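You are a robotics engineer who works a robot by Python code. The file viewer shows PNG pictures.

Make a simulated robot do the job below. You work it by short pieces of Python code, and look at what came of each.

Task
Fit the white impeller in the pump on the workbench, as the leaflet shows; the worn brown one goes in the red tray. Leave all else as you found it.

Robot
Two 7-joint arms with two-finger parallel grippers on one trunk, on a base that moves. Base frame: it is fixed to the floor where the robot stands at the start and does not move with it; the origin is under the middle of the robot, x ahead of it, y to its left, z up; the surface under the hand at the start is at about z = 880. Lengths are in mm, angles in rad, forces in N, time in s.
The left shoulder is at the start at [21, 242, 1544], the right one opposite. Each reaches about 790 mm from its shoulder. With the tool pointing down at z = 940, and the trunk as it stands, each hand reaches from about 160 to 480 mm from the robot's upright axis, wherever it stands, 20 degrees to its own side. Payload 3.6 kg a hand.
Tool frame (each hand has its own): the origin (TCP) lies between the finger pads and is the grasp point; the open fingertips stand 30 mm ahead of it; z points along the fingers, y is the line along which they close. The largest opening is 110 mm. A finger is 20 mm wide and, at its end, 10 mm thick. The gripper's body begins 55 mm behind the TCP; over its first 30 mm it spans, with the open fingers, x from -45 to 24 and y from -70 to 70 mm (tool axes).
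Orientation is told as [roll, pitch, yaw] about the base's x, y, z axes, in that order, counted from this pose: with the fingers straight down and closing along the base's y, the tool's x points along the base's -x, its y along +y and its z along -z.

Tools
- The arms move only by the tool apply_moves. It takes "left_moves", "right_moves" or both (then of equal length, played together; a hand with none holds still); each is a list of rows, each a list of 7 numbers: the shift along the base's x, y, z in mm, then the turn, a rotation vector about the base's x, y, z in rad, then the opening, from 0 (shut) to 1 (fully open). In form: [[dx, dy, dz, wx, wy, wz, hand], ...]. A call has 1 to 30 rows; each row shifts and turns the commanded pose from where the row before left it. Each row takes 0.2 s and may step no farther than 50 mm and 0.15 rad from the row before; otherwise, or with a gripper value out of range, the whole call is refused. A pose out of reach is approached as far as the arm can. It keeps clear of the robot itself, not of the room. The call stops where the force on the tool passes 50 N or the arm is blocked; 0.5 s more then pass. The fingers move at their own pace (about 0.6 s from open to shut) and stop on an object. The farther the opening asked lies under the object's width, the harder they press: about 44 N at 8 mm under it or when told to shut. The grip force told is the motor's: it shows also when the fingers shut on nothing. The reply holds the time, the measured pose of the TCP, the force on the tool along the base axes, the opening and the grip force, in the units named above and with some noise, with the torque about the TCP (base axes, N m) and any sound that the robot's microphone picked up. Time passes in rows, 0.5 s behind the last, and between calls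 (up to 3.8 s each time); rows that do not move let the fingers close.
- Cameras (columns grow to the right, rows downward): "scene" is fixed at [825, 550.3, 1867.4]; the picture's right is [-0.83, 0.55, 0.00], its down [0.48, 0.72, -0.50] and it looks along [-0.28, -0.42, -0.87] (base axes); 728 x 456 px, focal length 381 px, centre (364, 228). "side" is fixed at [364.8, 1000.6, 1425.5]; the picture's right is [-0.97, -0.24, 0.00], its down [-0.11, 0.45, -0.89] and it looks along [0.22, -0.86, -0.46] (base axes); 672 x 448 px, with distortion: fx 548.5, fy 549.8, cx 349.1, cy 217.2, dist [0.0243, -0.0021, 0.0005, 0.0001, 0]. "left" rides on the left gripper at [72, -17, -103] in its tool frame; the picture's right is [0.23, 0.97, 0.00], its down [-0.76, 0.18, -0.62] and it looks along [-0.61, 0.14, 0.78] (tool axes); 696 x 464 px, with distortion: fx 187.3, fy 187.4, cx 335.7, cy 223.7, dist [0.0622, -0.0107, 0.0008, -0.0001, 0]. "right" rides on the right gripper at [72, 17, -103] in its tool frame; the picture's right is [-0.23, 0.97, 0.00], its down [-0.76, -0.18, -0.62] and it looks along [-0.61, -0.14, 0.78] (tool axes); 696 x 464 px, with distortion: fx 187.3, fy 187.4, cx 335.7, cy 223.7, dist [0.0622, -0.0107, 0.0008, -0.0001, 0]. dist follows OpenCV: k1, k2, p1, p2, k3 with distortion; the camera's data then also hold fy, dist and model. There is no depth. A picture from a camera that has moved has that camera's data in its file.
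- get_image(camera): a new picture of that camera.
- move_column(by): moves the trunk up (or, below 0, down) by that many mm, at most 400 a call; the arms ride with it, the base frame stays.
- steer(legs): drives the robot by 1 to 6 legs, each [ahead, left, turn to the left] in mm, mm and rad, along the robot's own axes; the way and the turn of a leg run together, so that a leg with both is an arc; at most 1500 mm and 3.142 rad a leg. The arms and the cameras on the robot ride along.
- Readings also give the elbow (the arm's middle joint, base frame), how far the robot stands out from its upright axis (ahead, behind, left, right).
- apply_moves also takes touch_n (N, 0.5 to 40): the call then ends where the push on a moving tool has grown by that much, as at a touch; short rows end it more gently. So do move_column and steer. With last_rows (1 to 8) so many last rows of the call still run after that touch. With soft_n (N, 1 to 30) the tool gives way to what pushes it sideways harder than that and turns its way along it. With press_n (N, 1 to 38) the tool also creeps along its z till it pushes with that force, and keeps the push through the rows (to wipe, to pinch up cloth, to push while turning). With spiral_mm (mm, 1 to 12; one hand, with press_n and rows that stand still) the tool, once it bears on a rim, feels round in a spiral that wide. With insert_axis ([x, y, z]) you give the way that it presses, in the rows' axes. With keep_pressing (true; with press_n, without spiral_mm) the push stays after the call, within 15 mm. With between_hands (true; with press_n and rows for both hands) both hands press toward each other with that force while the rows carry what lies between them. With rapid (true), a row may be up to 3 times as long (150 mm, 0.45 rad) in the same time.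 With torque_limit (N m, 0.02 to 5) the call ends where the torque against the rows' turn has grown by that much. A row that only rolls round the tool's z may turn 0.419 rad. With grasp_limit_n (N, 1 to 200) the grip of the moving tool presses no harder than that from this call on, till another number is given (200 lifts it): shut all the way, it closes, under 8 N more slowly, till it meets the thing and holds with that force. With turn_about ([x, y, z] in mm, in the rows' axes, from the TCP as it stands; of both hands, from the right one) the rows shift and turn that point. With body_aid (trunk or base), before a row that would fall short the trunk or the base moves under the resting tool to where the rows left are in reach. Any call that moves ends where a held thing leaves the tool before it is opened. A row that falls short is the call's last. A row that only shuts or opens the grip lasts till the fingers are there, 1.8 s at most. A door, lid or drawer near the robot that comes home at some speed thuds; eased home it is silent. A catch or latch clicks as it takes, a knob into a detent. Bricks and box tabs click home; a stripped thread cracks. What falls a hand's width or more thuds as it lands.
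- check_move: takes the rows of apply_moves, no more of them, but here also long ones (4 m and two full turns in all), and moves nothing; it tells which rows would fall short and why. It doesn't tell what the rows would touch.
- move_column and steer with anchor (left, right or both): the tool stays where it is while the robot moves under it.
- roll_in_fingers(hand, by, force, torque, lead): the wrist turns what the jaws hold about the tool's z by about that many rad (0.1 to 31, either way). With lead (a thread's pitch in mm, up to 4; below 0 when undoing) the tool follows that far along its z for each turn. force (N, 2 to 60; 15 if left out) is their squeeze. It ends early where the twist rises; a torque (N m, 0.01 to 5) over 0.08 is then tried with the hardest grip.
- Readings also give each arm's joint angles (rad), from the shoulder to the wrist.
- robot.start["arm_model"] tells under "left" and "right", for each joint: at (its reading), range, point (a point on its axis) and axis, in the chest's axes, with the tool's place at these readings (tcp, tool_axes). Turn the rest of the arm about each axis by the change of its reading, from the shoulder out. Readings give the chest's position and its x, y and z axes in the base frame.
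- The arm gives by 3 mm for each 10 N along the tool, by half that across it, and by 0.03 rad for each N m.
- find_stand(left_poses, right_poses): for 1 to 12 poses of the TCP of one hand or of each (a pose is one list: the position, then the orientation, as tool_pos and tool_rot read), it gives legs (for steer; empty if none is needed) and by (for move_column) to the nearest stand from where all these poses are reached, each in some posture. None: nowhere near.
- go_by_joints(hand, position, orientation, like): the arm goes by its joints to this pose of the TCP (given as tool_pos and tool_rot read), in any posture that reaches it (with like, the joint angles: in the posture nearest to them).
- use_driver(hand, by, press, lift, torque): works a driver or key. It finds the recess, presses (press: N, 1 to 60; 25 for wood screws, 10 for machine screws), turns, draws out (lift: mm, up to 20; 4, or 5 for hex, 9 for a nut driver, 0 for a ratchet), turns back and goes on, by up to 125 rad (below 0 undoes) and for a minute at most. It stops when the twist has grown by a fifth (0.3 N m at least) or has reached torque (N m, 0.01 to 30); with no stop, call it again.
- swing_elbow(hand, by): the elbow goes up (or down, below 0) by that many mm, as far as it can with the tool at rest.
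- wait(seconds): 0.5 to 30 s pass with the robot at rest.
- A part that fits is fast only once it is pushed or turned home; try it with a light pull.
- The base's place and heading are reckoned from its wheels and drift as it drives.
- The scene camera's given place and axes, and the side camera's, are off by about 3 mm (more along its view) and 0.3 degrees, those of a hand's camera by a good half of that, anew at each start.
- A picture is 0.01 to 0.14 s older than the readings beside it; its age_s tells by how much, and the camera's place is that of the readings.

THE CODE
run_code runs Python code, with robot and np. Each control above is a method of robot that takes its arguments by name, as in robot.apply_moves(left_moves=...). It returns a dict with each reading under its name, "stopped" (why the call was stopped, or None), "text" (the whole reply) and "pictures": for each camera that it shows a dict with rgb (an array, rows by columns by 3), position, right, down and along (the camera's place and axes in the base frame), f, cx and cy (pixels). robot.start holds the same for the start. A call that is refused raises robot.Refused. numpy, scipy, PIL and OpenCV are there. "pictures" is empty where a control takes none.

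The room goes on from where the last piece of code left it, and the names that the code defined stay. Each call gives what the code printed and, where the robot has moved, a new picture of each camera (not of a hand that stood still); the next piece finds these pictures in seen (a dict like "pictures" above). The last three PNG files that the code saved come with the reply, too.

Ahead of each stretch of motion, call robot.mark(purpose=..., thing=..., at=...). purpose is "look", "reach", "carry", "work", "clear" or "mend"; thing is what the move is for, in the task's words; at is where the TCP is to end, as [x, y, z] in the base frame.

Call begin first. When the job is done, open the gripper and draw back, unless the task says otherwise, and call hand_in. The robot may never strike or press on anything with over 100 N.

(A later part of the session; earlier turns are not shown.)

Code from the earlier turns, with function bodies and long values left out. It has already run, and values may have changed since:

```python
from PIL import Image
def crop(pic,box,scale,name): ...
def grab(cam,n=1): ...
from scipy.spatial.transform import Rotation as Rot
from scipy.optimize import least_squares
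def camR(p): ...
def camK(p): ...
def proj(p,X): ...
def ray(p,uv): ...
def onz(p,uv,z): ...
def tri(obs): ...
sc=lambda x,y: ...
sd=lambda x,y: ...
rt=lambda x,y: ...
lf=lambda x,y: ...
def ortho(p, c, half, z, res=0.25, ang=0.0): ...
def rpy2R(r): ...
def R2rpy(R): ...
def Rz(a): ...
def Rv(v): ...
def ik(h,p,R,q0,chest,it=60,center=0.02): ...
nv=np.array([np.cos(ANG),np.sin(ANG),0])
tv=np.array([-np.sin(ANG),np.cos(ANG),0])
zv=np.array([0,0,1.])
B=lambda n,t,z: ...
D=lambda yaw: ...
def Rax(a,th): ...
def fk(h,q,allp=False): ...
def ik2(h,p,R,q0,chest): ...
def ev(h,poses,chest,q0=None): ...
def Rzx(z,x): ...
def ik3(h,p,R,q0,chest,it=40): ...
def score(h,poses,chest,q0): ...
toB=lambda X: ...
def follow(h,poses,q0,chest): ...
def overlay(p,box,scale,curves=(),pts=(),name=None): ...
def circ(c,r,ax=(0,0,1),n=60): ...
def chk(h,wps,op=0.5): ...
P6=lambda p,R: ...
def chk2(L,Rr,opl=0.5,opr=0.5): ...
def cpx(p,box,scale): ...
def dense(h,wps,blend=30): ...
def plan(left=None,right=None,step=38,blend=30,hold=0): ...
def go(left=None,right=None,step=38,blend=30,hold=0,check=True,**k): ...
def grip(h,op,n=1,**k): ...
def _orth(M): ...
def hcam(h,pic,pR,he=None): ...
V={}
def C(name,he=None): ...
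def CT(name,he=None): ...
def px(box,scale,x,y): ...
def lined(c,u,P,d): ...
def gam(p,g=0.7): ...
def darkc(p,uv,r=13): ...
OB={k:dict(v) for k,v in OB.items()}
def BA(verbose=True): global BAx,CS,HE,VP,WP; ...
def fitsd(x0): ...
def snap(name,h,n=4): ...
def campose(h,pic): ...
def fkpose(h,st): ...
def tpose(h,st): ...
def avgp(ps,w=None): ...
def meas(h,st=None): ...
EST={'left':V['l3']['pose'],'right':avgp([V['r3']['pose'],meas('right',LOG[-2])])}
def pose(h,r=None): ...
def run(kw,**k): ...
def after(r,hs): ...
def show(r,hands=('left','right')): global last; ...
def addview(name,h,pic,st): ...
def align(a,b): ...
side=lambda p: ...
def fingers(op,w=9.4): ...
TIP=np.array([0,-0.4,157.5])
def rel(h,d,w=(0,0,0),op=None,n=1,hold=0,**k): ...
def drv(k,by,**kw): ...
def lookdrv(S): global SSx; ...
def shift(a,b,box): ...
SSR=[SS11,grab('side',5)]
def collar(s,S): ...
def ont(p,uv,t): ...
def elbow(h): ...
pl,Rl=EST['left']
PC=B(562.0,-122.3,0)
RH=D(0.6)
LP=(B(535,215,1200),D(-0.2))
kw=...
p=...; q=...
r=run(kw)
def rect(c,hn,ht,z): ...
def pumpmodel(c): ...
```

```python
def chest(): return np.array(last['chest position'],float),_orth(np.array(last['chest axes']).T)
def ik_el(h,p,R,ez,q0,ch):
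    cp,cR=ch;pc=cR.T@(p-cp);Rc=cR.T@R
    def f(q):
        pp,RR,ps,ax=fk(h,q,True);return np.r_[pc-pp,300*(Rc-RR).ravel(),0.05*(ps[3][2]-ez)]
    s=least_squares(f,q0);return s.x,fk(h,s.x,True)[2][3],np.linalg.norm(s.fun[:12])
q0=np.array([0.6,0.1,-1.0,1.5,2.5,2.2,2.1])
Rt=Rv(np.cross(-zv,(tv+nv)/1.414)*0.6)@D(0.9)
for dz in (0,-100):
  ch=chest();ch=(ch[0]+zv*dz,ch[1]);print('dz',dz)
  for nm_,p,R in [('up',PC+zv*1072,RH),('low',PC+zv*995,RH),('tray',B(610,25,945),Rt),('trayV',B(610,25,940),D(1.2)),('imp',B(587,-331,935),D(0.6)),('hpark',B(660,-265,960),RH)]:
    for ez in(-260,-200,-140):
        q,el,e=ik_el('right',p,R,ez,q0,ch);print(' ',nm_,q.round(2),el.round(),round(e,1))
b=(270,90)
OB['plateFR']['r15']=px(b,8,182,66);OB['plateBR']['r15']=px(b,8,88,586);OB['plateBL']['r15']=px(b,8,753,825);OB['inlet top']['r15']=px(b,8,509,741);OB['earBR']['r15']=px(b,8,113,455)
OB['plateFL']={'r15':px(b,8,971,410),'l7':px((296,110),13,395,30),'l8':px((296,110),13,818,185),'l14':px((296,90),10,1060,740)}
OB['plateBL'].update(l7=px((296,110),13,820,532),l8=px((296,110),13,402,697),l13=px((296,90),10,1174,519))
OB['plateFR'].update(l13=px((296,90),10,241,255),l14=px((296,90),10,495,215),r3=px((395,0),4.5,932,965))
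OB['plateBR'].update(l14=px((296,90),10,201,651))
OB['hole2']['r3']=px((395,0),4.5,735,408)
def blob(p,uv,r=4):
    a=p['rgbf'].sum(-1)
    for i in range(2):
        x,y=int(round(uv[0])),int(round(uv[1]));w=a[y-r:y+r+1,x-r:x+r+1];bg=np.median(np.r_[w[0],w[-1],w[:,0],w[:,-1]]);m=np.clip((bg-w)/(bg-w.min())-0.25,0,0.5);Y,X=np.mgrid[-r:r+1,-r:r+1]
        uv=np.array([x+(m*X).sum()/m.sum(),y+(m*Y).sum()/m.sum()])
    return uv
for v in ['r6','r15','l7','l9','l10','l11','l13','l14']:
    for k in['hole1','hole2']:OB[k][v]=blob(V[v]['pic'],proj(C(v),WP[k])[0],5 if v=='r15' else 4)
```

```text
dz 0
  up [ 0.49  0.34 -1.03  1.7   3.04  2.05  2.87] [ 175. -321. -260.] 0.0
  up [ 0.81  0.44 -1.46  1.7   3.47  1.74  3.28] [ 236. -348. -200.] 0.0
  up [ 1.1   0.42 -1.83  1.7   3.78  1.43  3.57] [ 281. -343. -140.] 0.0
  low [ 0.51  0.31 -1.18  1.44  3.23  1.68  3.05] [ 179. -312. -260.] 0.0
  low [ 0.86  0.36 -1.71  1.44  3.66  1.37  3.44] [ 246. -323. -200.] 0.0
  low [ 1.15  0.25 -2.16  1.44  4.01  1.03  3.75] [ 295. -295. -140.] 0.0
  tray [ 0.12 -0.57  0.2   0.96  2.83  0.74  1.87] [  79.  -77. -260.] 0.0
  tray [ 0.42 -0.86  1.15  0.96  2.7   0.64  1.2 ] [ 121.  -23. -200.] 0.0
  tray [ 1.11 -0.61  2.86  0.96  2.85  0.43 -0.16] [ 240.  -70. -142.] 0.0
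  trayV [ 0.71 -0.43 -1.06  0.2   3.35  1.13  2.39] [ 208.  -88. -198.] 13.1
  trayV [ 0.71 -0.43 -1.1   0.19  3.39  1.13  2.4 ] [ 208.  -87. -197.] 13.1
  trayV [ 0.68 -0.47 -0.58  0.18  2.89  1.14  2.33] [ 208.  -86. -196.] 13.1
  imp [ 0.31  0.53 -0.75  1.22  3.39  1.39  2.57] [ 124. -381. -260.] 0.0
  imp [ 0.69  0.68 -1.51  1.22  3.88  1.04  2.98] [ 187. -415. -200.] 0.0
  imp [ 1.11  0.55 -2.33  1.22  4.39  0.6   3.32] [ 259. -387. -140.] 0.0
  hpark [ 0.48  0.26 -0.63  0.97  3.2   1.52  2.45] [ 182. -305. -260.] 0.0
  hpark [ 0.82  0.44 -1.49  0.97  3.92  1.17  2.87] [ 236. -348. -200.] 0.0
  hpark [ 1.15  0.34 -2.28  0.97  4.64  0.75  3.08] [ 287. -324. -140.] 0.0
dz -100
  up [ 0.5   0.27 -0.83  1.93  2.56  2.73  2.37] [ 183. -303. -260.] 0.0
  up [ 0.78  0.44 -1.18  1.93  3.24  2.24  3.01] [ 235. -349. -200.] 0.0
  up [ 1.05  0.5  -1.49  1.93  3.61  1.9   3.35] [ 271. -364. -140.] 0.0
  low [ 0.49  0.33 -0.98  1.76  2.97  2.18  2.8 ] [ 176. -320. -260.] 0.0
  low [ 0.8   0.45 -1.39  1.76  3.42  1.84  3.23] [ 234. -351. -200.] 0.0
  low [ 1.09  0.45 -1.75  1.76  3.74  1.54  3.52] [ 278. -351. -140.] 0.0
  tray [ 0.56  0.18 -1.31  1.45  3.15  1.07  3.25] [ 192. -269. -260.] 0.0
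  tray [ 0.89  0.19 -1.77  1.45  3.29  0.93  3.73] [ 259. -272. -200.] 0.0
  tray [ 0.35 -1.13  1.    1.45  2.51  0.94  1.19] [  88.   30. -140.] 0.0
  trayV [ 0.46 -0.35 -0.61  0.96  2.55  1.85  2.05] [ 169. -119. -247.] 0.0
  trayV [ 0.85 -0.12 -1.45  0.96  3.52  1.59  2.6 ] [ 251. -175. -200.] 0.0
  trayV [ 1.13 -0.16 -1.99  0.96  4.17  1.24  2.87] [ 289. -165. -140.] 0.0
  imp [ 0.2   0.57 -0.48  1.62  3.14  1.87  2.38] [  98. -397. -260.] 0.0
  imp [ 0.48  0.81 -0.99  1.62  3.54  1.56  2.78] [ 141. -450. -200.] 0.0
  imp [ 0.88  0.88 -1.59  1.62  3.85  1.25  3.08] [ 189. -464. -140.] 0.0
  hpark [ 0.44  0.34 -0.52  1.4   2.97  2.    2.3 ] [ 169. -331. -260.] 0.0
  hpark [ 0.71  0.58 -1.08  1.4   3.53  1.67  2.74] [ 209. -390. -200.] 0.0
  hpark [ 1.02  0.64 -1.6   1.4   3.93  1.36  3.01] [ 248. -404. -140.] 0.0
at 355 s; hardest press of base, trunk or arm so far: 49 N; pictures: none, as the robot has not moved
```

```python
def ik_q5(h,p,R,q5,q0,ch):
    cp,cR=ch;pc=cR.T@(p-cp);Rc=cR.T@R
    def f(q):
        pp,RR=fk(h,q);return np.r_[pc-pp,300*(Rc-RR).ravel(),5*(q[4]-q5)]
    s=least_squares(f,q0);return s.x,fk(h,s.x,True)[2][3],np.linalg.norm(s.fun[:12])
bodym=lambda el:abs(el[1])-np.interp(el[0],[0,82,145,161,211,280],[210,203,189,182,152,90])
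q0=np.array([0.3,0.0,-0.4,1.4,2.5,2.1,1.8])
for dt,dz in ((120,0),(120,-50),(150,0)):
  ch=chest();ch=(ch[0]+zv*dz+tv*dt,ch[1]);print('dt,dz',dt,dz)
  for nm_,p,R in [('up',PC+zv*1072,RH),('low',PC+zv*995,RH),('trayV',B(610,30,938),D(0.8)),('imp',B(587,-331,935),D(0.6)),('hpark',B(660,-250,960),RH)]:
    for q5 in(2.3,2.7):
        q,el,e=ik_q5('right',p,R,q5,q0,ch);print(' ',nm_,q.round(2),el.round(),round(e,1),'body',round(bodym(el)))
BA()
```

```text
dt,dz 120 0
  up [ 0.04  0.04 -0.15  1.83  2.3   2.36  1.82] [  60. -249. -310.] 0.0 body 44
  up [ 0.13  0.33 -0.43  1.83  2.7   2.25  2.24] [  84. -332. -293.] 0.0 body 130
  low [ 0.02 -0.23  0.13  1.58  2.3   1.91  1.81] [  55. -174. -304.] 0.0 body -31
  low [ 0.06  0.17 -0.31  1.58  2.7   1.92  2.23] [  65. -286. -307.] 0.0 body 81
  trayV [ 0.32 -0.4   0.07  0.86  2.3   1.43  2.16] [ 139. -121. -264.] 0.0 body -69
  trayV [ 0.37 -0.18 -0.44  0.86  2.7   1.5   2.38] [ 153. -173. -275.] 0.0 body -13
  imp [ 0.43 -0.09  0.95  1.03  2.3   1.49  1.36] [ 165. -239. -277.] 0.0 body 59
  imp [0.25 0.13 0.42 1.03 2.7  1.56 1.64] [ 121. -295. -291.] 0.0 body 101
  hpark [ 0.51 -0.11  0.66  0.91  2.3   1.53  1.65] [ 191. -226. -262.] 0.0 body 62
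  hpark [0.41 0.1  0.16 0.91 2.7  1.59 1.88] [ 171. -278. -272.] 0.0 body 102
dt,dz 120 -50
  up [ 0.13  0.22 -0.3   1.96  2.3   2.66  1.83] [  85. -302. -300.] 0.0 body 100
  up [ 0.22  0.43 -0.5   1.96  2.7   2.45  2.23] [ 107. -359. -277.] 0.0 body 161
  low [ 0.02 -0.06 -0.06  1.75  2.3   2.2   1.82] [  53. -220. -311.] 0.0 body 15
  low [ 0.09  0.28 -0.39  1.75  2.7   2.13  2.24] [  75. -317. -299.] 0.0 body 113
  trayV [ 0.25 -0.35 -0.12  1.14  2.3   1.73  2.07] [ 119. -131. -276.] 0.0 body -64
  trayV [ 0.34 -0.09 -0.57  1.14  2.7   1.78  2.35] [ 147. -198. -283.] 0.0 body 10
  imp [ 0.34 -0.08  0.77  1.28  2.3   1.78  1.29] [ 143. -236. -288.] 0.0 body 46
  imp [0.17 0.19 0.31 1.28 2.7  1.82 1.62] [  99. -310. -295.] 0.0 body 111
  hpark [ 0.43 -0.09  0.48  1.17  2.3   1.83  1.57] [ 172. -227. -273.] 0.0 body 52
  hpark [0.36 0.17 0.05 1.17 2.7  1.85 1.85] [ 154. -296. -277.] 0.0 body 111
dt,dz 150 0
  up [ 0.03  0.04 -0.06  1.84  2.3   2.37  1.73] [  57. -253. -311.] 0.0 body 47
  up [ 0.09  0.35 -0.34  1.84  2.7   2.25  2.15] [  73. -338. -293.] 0.0 body 135
  low [ 0.03 -0.23  0.22  1.59  2.3   1.91  1.71] [  59. -177. -304.] 0.0 body -28
  low [ 0.03  0.18 -0.22  1.59  2.7   1.92  2.14] [  58. -290. -307.] 0.0 body 85
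  trayV [ 0.29 -0.38  0.11  0.95  2.3   1.47  2.06] [ 130. -130. -271.] 0.0 body -63
  trayV [ 0.32 -0.13 -0.4   0.95  2.7   1.54  2.31] [ 143. -190. -283.] 0.0 body 1
  imp [ 0.47 -0.01  1.01  0.95  2.3   1.46  1.32] [ 175. -262. -271.] 0.0 body 88
  imp [0.3  0.17 0.5  0.95 2.7  1.53 1.57] [ 133. -308. -284.] 0.0 body 116
  hpark [ 0.54 -0.06  0.72  0.86  2.3   1.51  1.6 ] [ 199. -243. -257.] 0.0 body 84
  hpark [0.44 0.13 0.23 0.86 2.7  1.56 1.81] [ 177. -289. -266.] 0.0 body 117
left [-2.097  0.004 -0.267] [-0.673 -1.308  0.96 ]
right [-1.993 -0.125  2.066] [-1.728 -1.179  0.335]
g [  9.282   1.043  29.931  23.422 -64.374  25.43   46.293] drift [-2.048 -0.94   0.006] rms 0.6262649674206321
l0 [ 0.029  0.069 -0.087] [ 0.831 -0.048  0.39 ]
l1 [ 0.022  0.176 -0.061] [ 0.292 -0.083  0.285]
l10 [-0.245 -0.091  0.044] [-0.295  0.586 -0.336]
l11 [-0.13  -0.05   0.009] [-0.131  0.319 -0.086]
l13 [ 0.416 -0.128  0.008] [-0.087 -0.705 -0.137]
l14 [-0.257 -0.181 -0.083] [-0.365  0.54  -0.329]
l2 [ 0.014  0.107 -0.022] [ 0.264 -0.03   0.023]
l7 [-0.237 -0.137  0.118] [-0.615  0.482  0.227]
l8 [-0.083 -0.165 -0.039] [-0.309  0.149  0.043]
l9 [ 0.121  0.055 -0.019] [ 0.169 -0.303  0.184]
r0 [-0.041 -0.083 -0.031] [-0.176  0.243 -0.131]
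r1 [-0.25  -0.001 -0.07 ] [-0.386  0.221  0.803]
r15 [ 0.578 -0.028  0.099] [ 0.126 -0.503 -0.259]
r2 [0.145 0.173 0.285] [-0.078  0.435 -0.236]
r3 [ 0.12  -0.055 -0.304] [-0.014 -0.381  0.072]
r6 [0.018 0.459 0.159] [ 0.684 -0.076  0.104]
tip [651.9 -71.7 907.6] {'l1': [-0.1, -0.1], 'l2': [0.3, 0.0], 'r1': [-0.2, 0.2], 'r2': [0.4, 0.2], 'scene': [0.0, 0.1], 'side': [0.0, -0.4]}
hang [ 663.4 -261.5  932.9] {'l1': [-0.0, 0.2], 'r1': [0.2, -0.3], 'r2': [-0.1, 0.0], 'r0': [-0.8, -0.3]}
hole1 [ 531.9 -259.9  908.7] {'r1': [-0.1, 0.1], 'r2': [0.0, 0.0], 'side': [-0.3, 0.2], 'r0': [0.1, -0.1], 'l0': [0.0, -0.2], 'r6': [0.5, 0.2], 'r15': [-0.1, 0.0], 'l7': [0.1, 0.3], 'l9': [-0.0, 0.1], 'l10': [-0.2, -0.2], 'l11': [-0.2, -0.1], 'l13': [0.3, -0.0], 'l14': [0.0, -0.2]}
blk [ 544.1 -271.3  909.2] {'r1': [-0.3, -0.0], 'r2': [0.4, -0.1], 'r0': [0.2, 0.6], 'l0': [0.6, 0.4]}
screwR [ 561.8 -166.2  966.8] {'r1': [-0.1, -0.7], 'r2': [-0.4, -0.1], 'l0': [-0.2, 0.6]}
inlet top [ 561.2 -122.1 1029.3] {'scene': [0.1, -0.1], 'side': [0.4, -0.2], 'l0': [0.2, 0.0], 'r15': [-0.1, 0.0]}
screwL [561.8 -78.2 965.4] {'scene': [-0.1, 0.0], 'side': [0.1, 0.1], 'l0': [-0.0, 0.1], 'l1': [0.0, -0.0]}
board BR [ 706.9 -422.4  900.1] {'scene': [-0.3, -0.1], 'side': [0.2, 0.1], 'r0': [0.1, -0.0]}
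hole2 [ 531.9 -224.1  908.4] {'side': [0.0, -0.1], 'r0': [-0.2, -0.1], 'l0': [0.1, -0.1], 'r2': [-0.2, -0.2], 'r3': [-0.0, 0.1], 'r6': [0.4, 0.0], 'r15': [0.1, 0.1], 'l7': [-0.5, 0.9], 'l9': [0.1, 0.0], 'l10': [-0.2, -0.1], 'l11': [-0.1, -0.0], 'l13': [0.2, -0.0], 'l14': [0.1, -0.1]}
green [605.3 167.  939.1] {'scene': [-0.1, 0.1], 'side': [0.0, -0.1], 'r0': [0.0, -0.1]}
spout [ 506.8 -122.4  981.2] {'side': [-0.2, 0.4], 'r0': [0.1, 0.1], 'l0': [-0.1, -0.1]}
tray4 [630.1 -20.8 926.2] {'scene': [0.1, -0.2], 'side': [-0.1, 0.1]}
imp [ 587.3 -331.   919.6] {'r0': [-0.3, -0.2], 'r1': [0.2, 0.1]}
plateBR [ 595.3 -176.1  955.7] {'l1': [0.1, 0.2], 'r1': [0.1, -0.1], 'scene': [-0.2, -0.0], 'r15': [-0.0, 0.1], 'l14': [-0.1, -0.7]}
plateBL [595.3 -66.9 955.3] {'l1': [0.4, -0.4], 'scene': [0.6, 0.5], 'side': [-0.1, -0.2], 'r15': [-0.1, 0.1], 'l7': [0.0, 0.1], 'l8': [-0.1, -0.1], 'l13': [-0.1, 0.4]}
plateFR [ 528.6 -176.6  956.6] {'r2': [0.1, 0.5], 'l0': [-0.2, -0.8], 'r15': [0.2, 0.3], 'l13': [-0.2, 0.3], 'l14': [0.2, -0.0], 'r3': [-0.1, -0.2]}
earBR [ 572.2 -175.7  962.4] {'r2': [-0.2, 0.3], 'r1': [0.0, 0.1], 'r15': [-0.2, -0.9]}
orange [747.1 -22.7 940.3] {'r1': [0.0, 0.1], 'side': [-0.0, 0.2], 'scene': [0.1, -0.2]}
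plateFL [528.3 -66.8 952.6] {'r15': [0.1, 0.9], 'l7': [-0.5, -0.8], 'l8': [-0.2, -0.3], 'l14': [-0.5, 0.1]}
at 355 s; hardest press of base, trunk or arm so far: 49 N; pictures: none, as the robot has not moved
```

```python
robot.mark(purpose='reach',thing='pump housing',at=(PC+zv*1016).round(1).tolist())
r=after(robot.steer(legs=[[0,120,0]],anchor='right'),['left','right']);print(r['robot x, y, heading'],elbow('right'))
snap('r16','right')
overlay(gam(C('r16')),(270,90,410,220),8,pumpmodel(PC),name='a.png');
```

```text
t 358.1 stopped: None chest z 1519.3
  left est [ 535.   338.2 1200.6] read [ 535.5  338.2 1200.8] fk [ 534.5  338.2 1200.4] rot [-0.001, -0.005, -0.38] 
     F [-0.6, 0.0, -0.9] T [-0.02, 0.0, 0.01] open 28.7 grip 43.6 q [ 0.72  1.03 -1.06  2.22  1.74 -1.97  1.51]
  right est [ 560.3 -118.1 1073.1] read [ 560.1 -117.9 1072.8] fk [ 560.4 -118.2 1073.5] rot [-0.003, -0.005, 0.425] 
     F [0.5, 0.8, 0.4] T [-0.03, -0.01, 0.03] open 72.9 grip 0.0 q [ 0.05  0.13 -0.24  1.84  2.42  2.34  1.95]
   ['hardest press of base, trunk or arm so far: 49 N', 'stops so far: 1']
[231.5, 44.5, -0.175] [  63. -277. -311.]
at 358 s; hardest press of base, trunk or arm so far: 49 N; pictures: scene, left, side, a.png
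```

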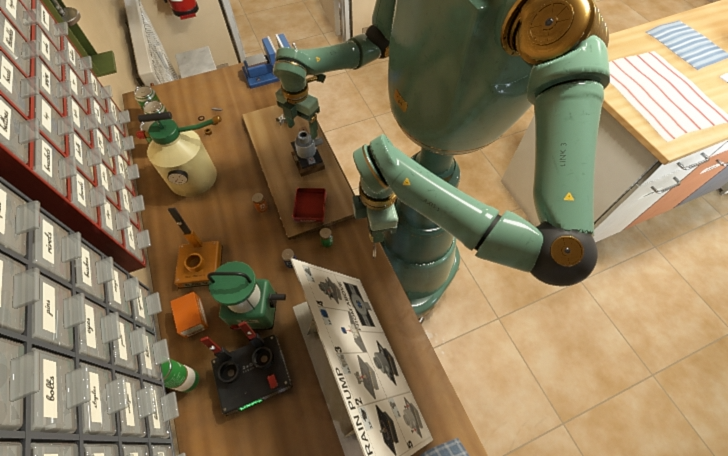

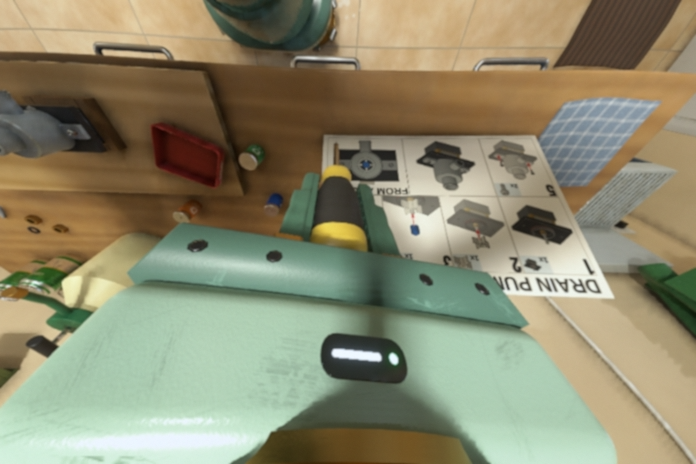

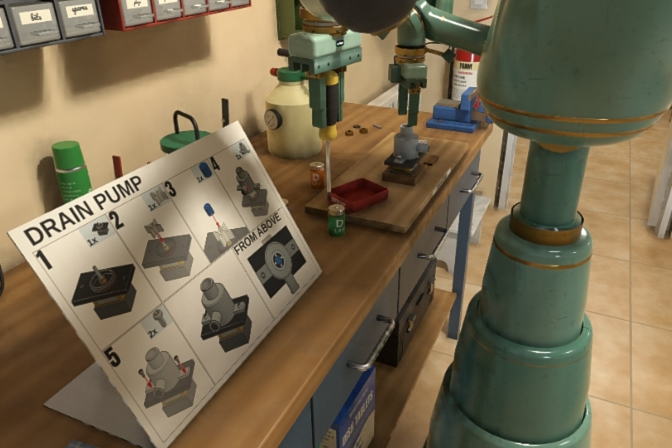

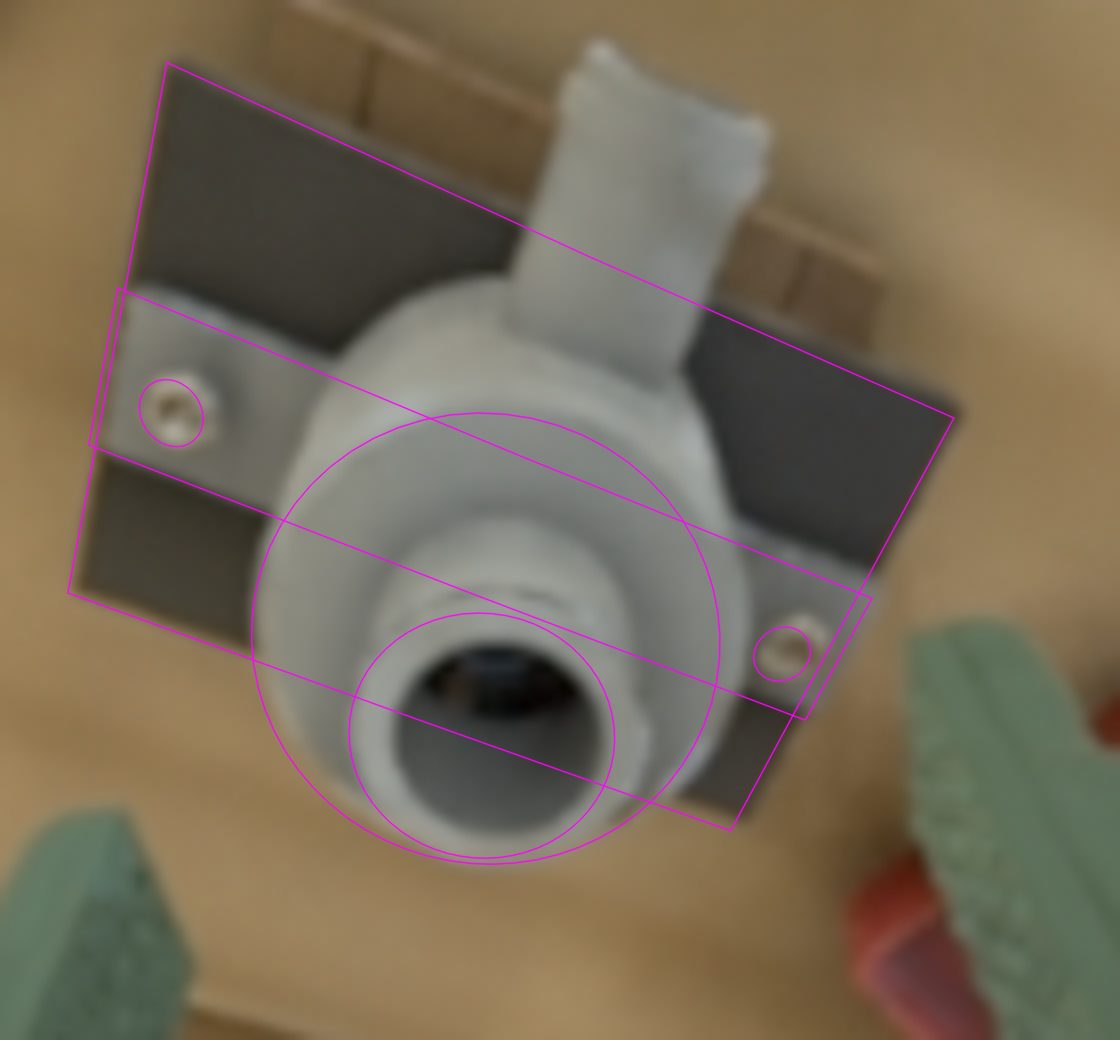

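```python
print(toB(onz(C('r16'),px((270,90),8,497,740),1029)),toB(onz(C('r16'),px((270,90),8,172,411),969)),toB(onz(C('r16'),px((270,90),8,793,648),969)))
r=after(robot.move_column(by=-46),['left','right'])
snap('r17','right');PC=B(561.8,-120.6,0)
def pumpmodel(c): return [rect(c,33.5,54.5,956.3),rect(c,10,53.5,962.5),circ(c+zv*1008,28),circ(c+zv*1029,10.5),circ(c+B(0,44,969),4),circ(c+B(0,-44,969),4)]
overlay(gam(C('r17')),(260,100,420,255),7,pumpmodel(PC),name='a.png');crop(gam(C('r17')),(260,100,420,255),7,'b.png')
```

```text
[ 560.875 -120.965 1029.   ] [ 561.691 -166.217  969.   ] [560.627 -77.194 969.   ]
t 359.3 stopped: None chest z 1472.5
  left est [ 534.9  337.6 1155.2] read [ 535.6  337.6 1155.3] fk [ 534.1  337.7 1155.1] rot [0.001, -0.005, -0.38] 
     F [-0.2, -0.6, -1.6] T [-0.02, 0.03, 0.01] open 28.7 grip 44.2 q [ 0.93  1.07 -1.29  2.22  1.72 -1.83  1.49]
  right est [ 559.4 -119.2 1027.2] read [ 560.1 -119.4 1027.8] fk [ 558.6 -119.  1026.7] rot [-0.003, -0.005, 0.425] 
     F [-0.1, 0.5, 0.5] T [-0.01, 0.01, 0.01] open 72.9 grip 0.0 q [ 0.05  0.14 -0.25  1.85  2.42  2.35  1.95]
   ['hardest press of base, trunk or arm so far: 49 N', 'stops so far: 1']
at 359 s; hardest press of base, trunk or arm so far: 49 N; pictures: scene, right, left, side, a.png, b.png
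```

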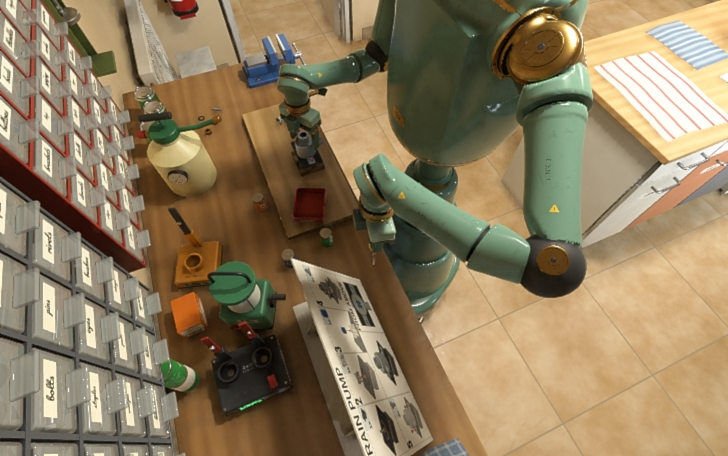

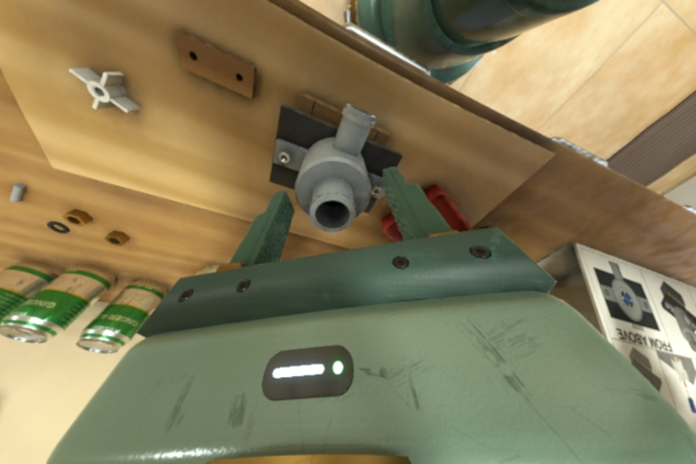

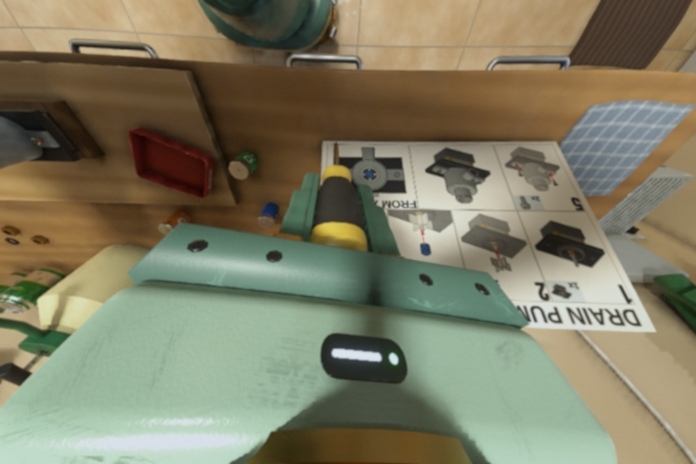

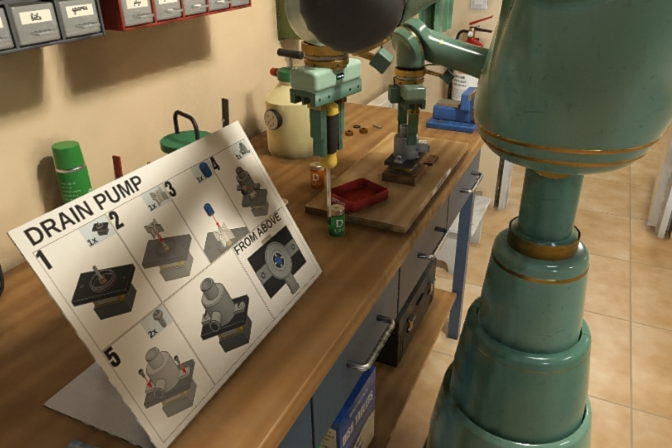

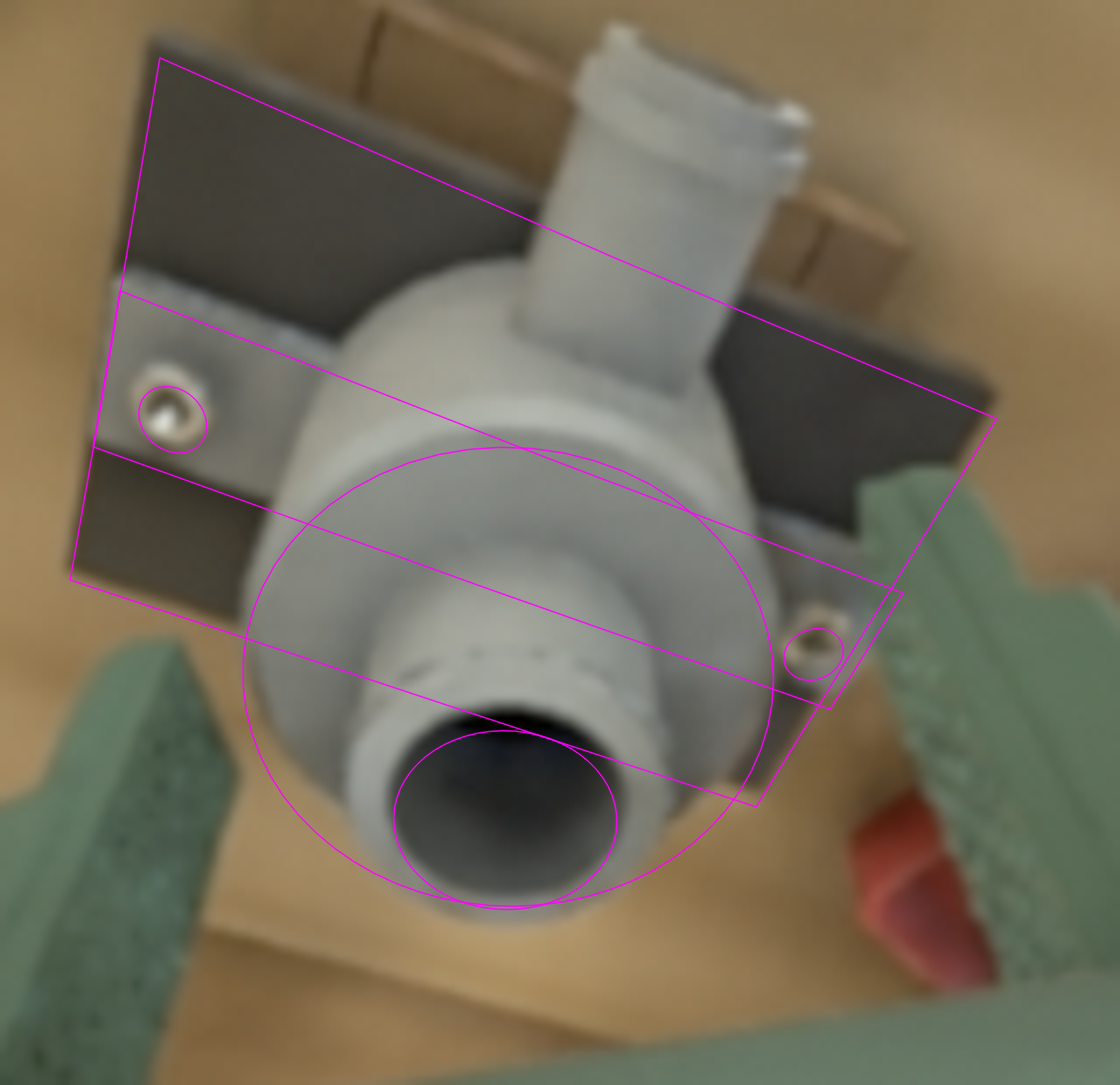

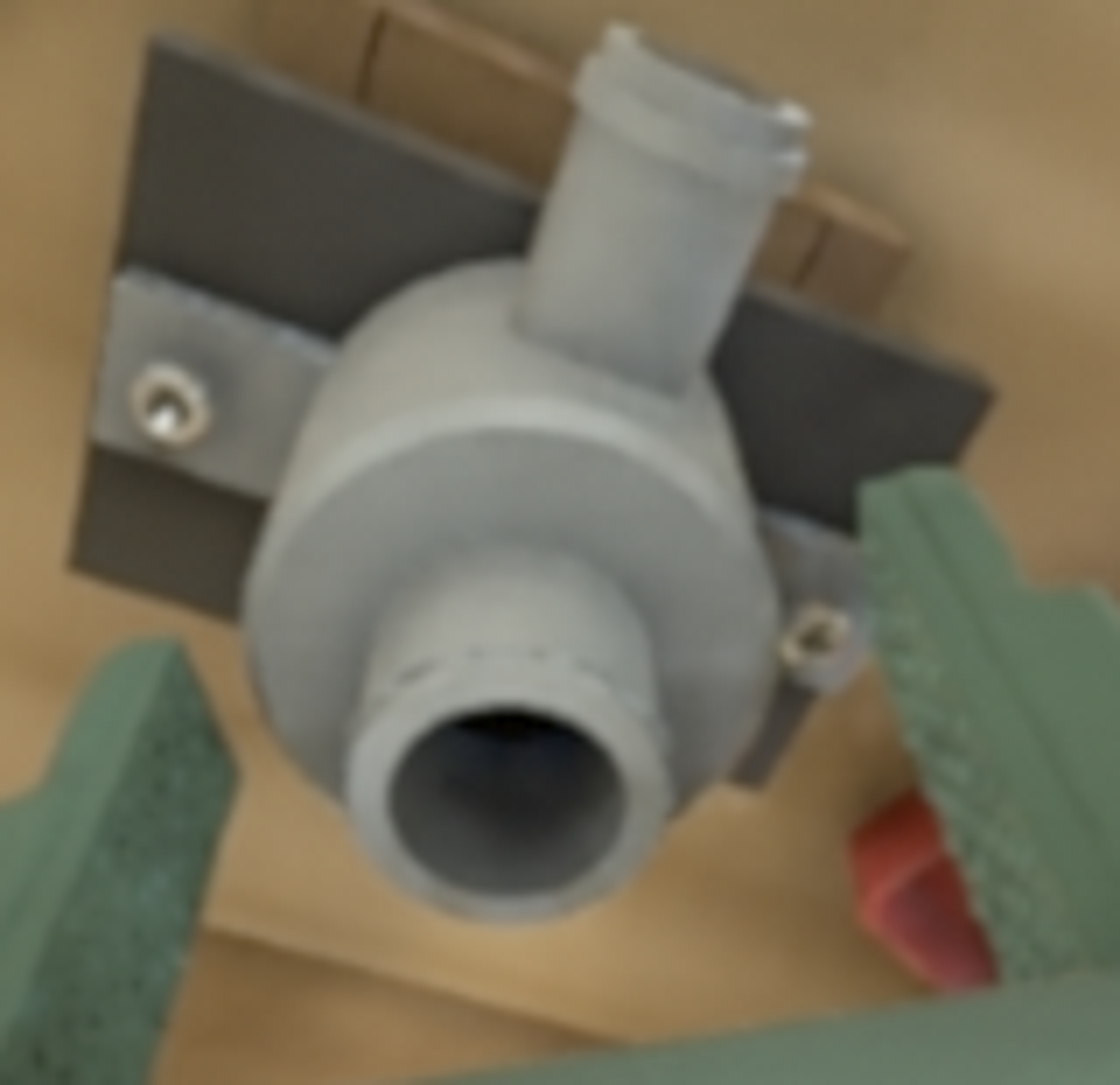

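```python
PC=B(561.6,-121.9,0)
WP['plateFL']=B(528.5,-67.0,956.0);WP['plateFLb']=B(528.5,-67.0,946.2);WP['plateFRb']=B(528.5,-176.4,946.2)
def loc(v,obs,auto=('hole1','hole2'),off=np.zeros(3),verbose=True):
    p0,R_=V[v]['pose'];p0=p0+off;h=V[v]['h'];obs=dict(obs)
    for k in auto:
        u=proj(hcam(h,V[v]['pic'],(p0,R_)),WP[k])[0]
        if 10<u[0]<680 and 10<u[1]<230:obs[k]=blob(V[v]['pic'],u,7)
    X=np.array([WP[k] for k in obs]);U=np.array(list(obs.values()))
    f=lambda x:np.r_[((proj(hcam(h,V[v]['pic'],(p0+x[:3],Rv(x[3:])@R_)),X)-U)/0.35).ravel(),x/[2,2,0.7,0.002,0.002,0.005]]
    s=least_squares(f,np.zeros(6),x_scale=[1,1,1,.002,.002,.002],loss='soft_l1',f_scale=1.5);P=(p0+s.x[:3],Rv(s.x[3:])@R_)
    V[v]['wpose']=P;V[v]['obs']=obs
    if verbose:print(v,'world',toB(P[0]).round(2),R2rpy(P[1]).round(4),'offset',toB(P[0]-V[v]['pose'][0]).round(2),'res',(s.fun[:-6]*0.35).round(1))
    return P
def CW(v): return hcam(V[v]['h'],V[v]['pic'],V[v]['wpose'])
b=(260,100)
P=loc('r17',{'plateBR':px(b,7,68,570),'plateBL':px(b,7,757,791),'plateFL':px(b,7,998,398),'plateFRb':px(b,7,160,30),'inlet top':px(b,7,508,801)})
d=PC+zv*1016-P[0];w=Rot.from_matrix(RH@P[1].T).as_rotvec();print(toB(d),w)
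assert np.linalg.norm(d[:2])<5
r=rel('right',d,w,op=0.57,n=2);snap('r18','right')
r=grip('right',0.0,3);snap('r19','right');HPICK=EST['right']
crop(gam(C('r19')),(260,100,420,255),7,'b.png')
```

```text
r17 world [ 561.34 -119.73 1027.58] [-0.002 -0.004  0.421] offset [ 1.81 -0.48  0.34] res [ 0.2 -0.6  0.2  0.1  0.1  0.5  1.7 -0.7 -0.6  0.  -0.3  0.2 -0.2  0.3]
[  0.262  -2.174 -11.583] [0.    0.005 0.002]
t 360.0 stopped: None chest z 1472.5
  right est [ 560.  -121.4 1015.5] read [ 562.4 -122.  1015.2] fk [ 560.4 -120.5 1015.2] rot [-0.003, -0.005, 0.425] 
     F [-0.5, 0.2, -0.3] T [0.03, 0.01, 0.01] open 62.6 grip 0.0 q [ 0.04  0.11 -0.22  1.81  2.43  2.28  1.96]
   ["right joints allow a turn about the tool's z of: [0.698, -5.411]", 'hardest press of base, trunk or arm so far: 49 N', 'stops so far: 1']
t 361.0 stopped: None chest z 1472.5
  right est [ 560.3 -121.2 1015.5] read [ 562.2 -121.5 1015. ] fk [ 560.4 -120.  1015.3] rot [-0.003, -0.005, 0.425] 
     F [0.2, 0.1, 1.3] T [-0.02, 0.02, -0.01] open 56.9 grip 43.3 q [ 0.04  0.11 -0.22  1.81  2.43  2.28  1.96]
   ["right joints allow a turn about the tool's z of: [0.698, -5.411]", 'hardest press of base, trunk or arm so far: 49 N', 'stops so far: 1']
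at 361 s; hardest press of base, trunk or arm so far: 49 N; pictures: scene, right, side, b.png
```

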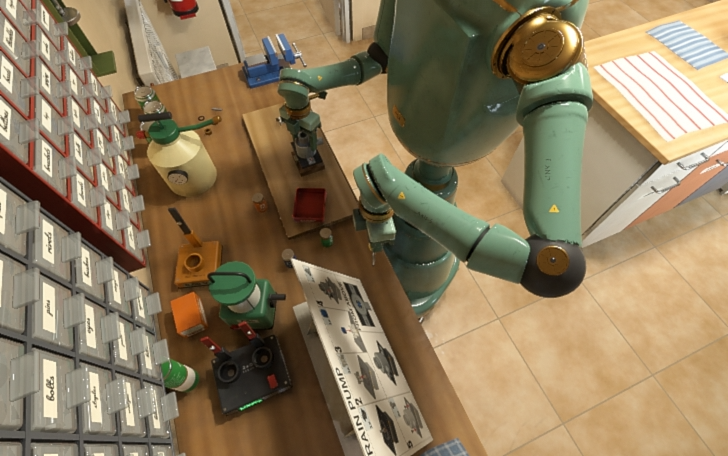

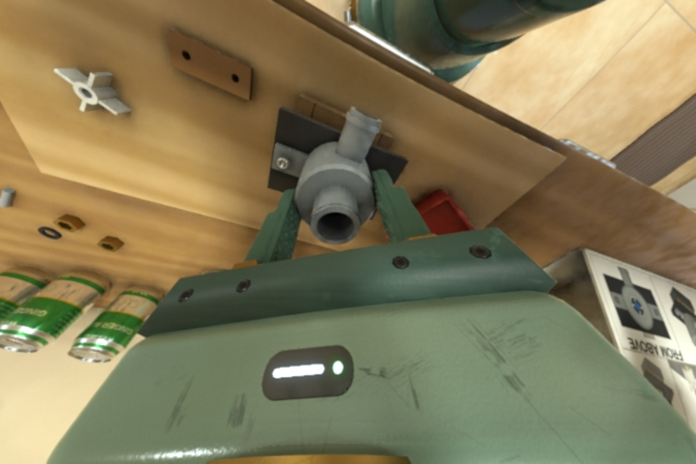

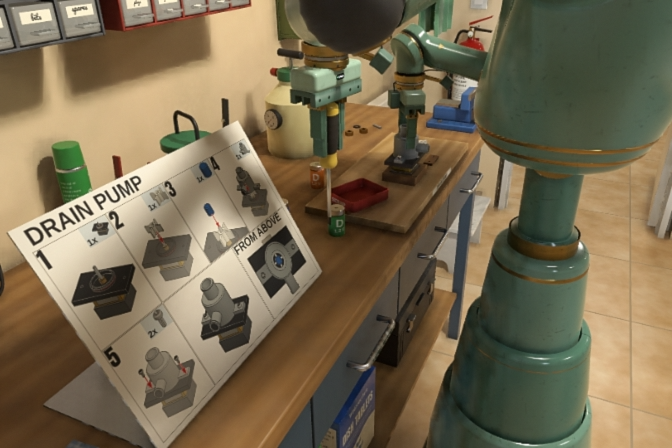

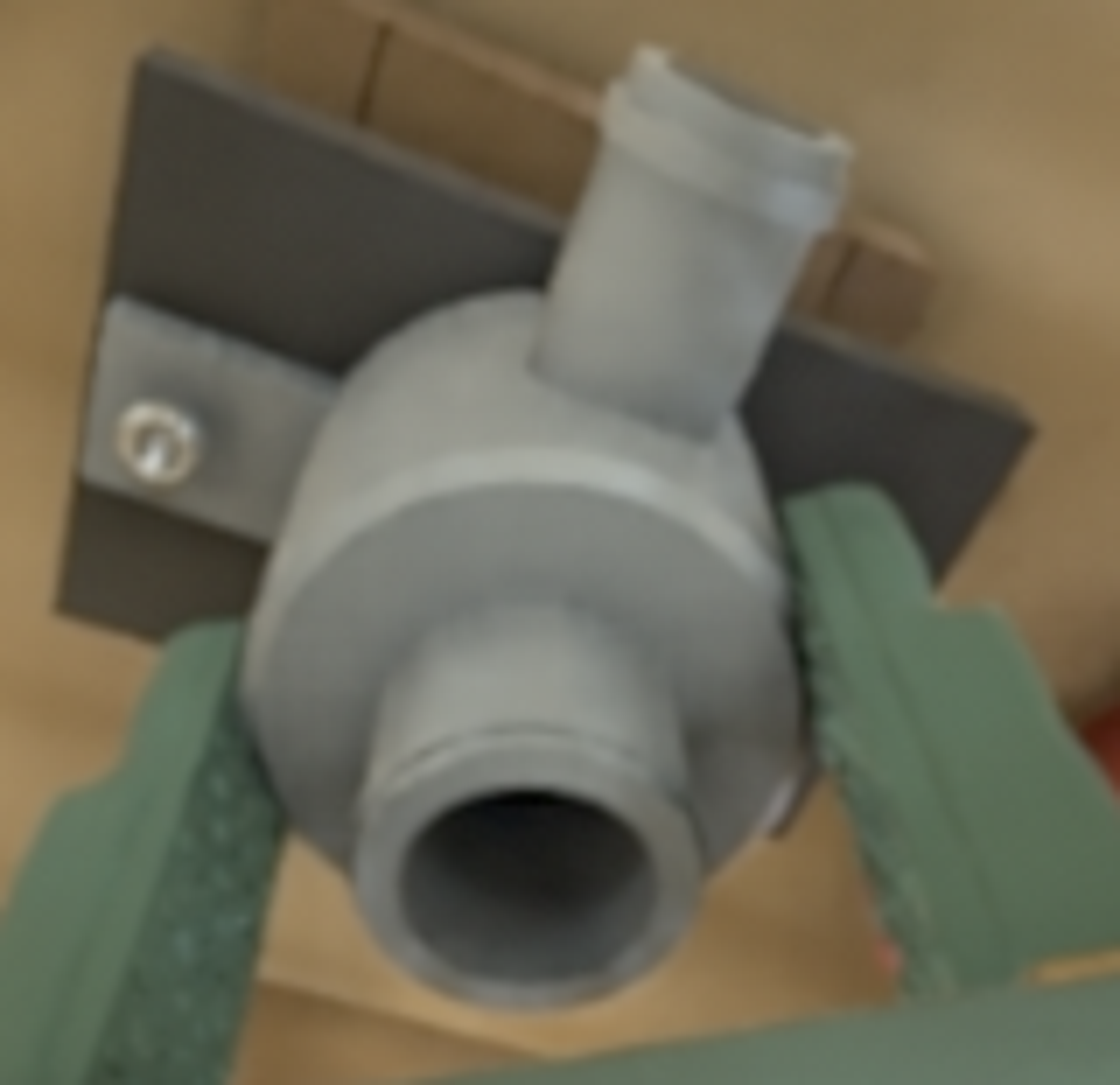

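```python
SS19=grab('side',4)
robot.mark(purpose='work',thing='pump housing',at=(HPICK[0]+zv*14).round(1).tolist())
r=rel('right',zv*14,n=5,touch_n=12)
snap('r20','right');SS20=grab('side',4)
crop(gam(C('r20')),(260,100,420,255),7,'b.png')
Image.fromarray(np.hstack([overlay(gam(side(s)),(375,115,440,190),12) for s in (SS19,SS20)])).save('c.png')
```

```text
t 362.4 stopped: None chest z 1472.5
  right est [ 560.1 -120.9 1029.4] read [ 560.1 -120.2 1028.9] fk [ 558.7 -119.4 1029.2] rot [-0.001, -0.005, 0.425] 
     F [-0.4, 0.7, -0.3] T [-0.01, -0.03, -0.01] open 56.9 grip 43.9 q [ 0.05  0.13 -0.24  1.86  2.4   2.36  1.94]
   ["right joints allow a turn about the tool's z of: [0.698, -5.411]", 'hardest press of base, trunk or arm so far: 49 N', 'stops so far: 1']
at 362 s; hardest press of base, trunk or arm so far: 49 N; pictures: scene, right, side, b.png, c.png
```

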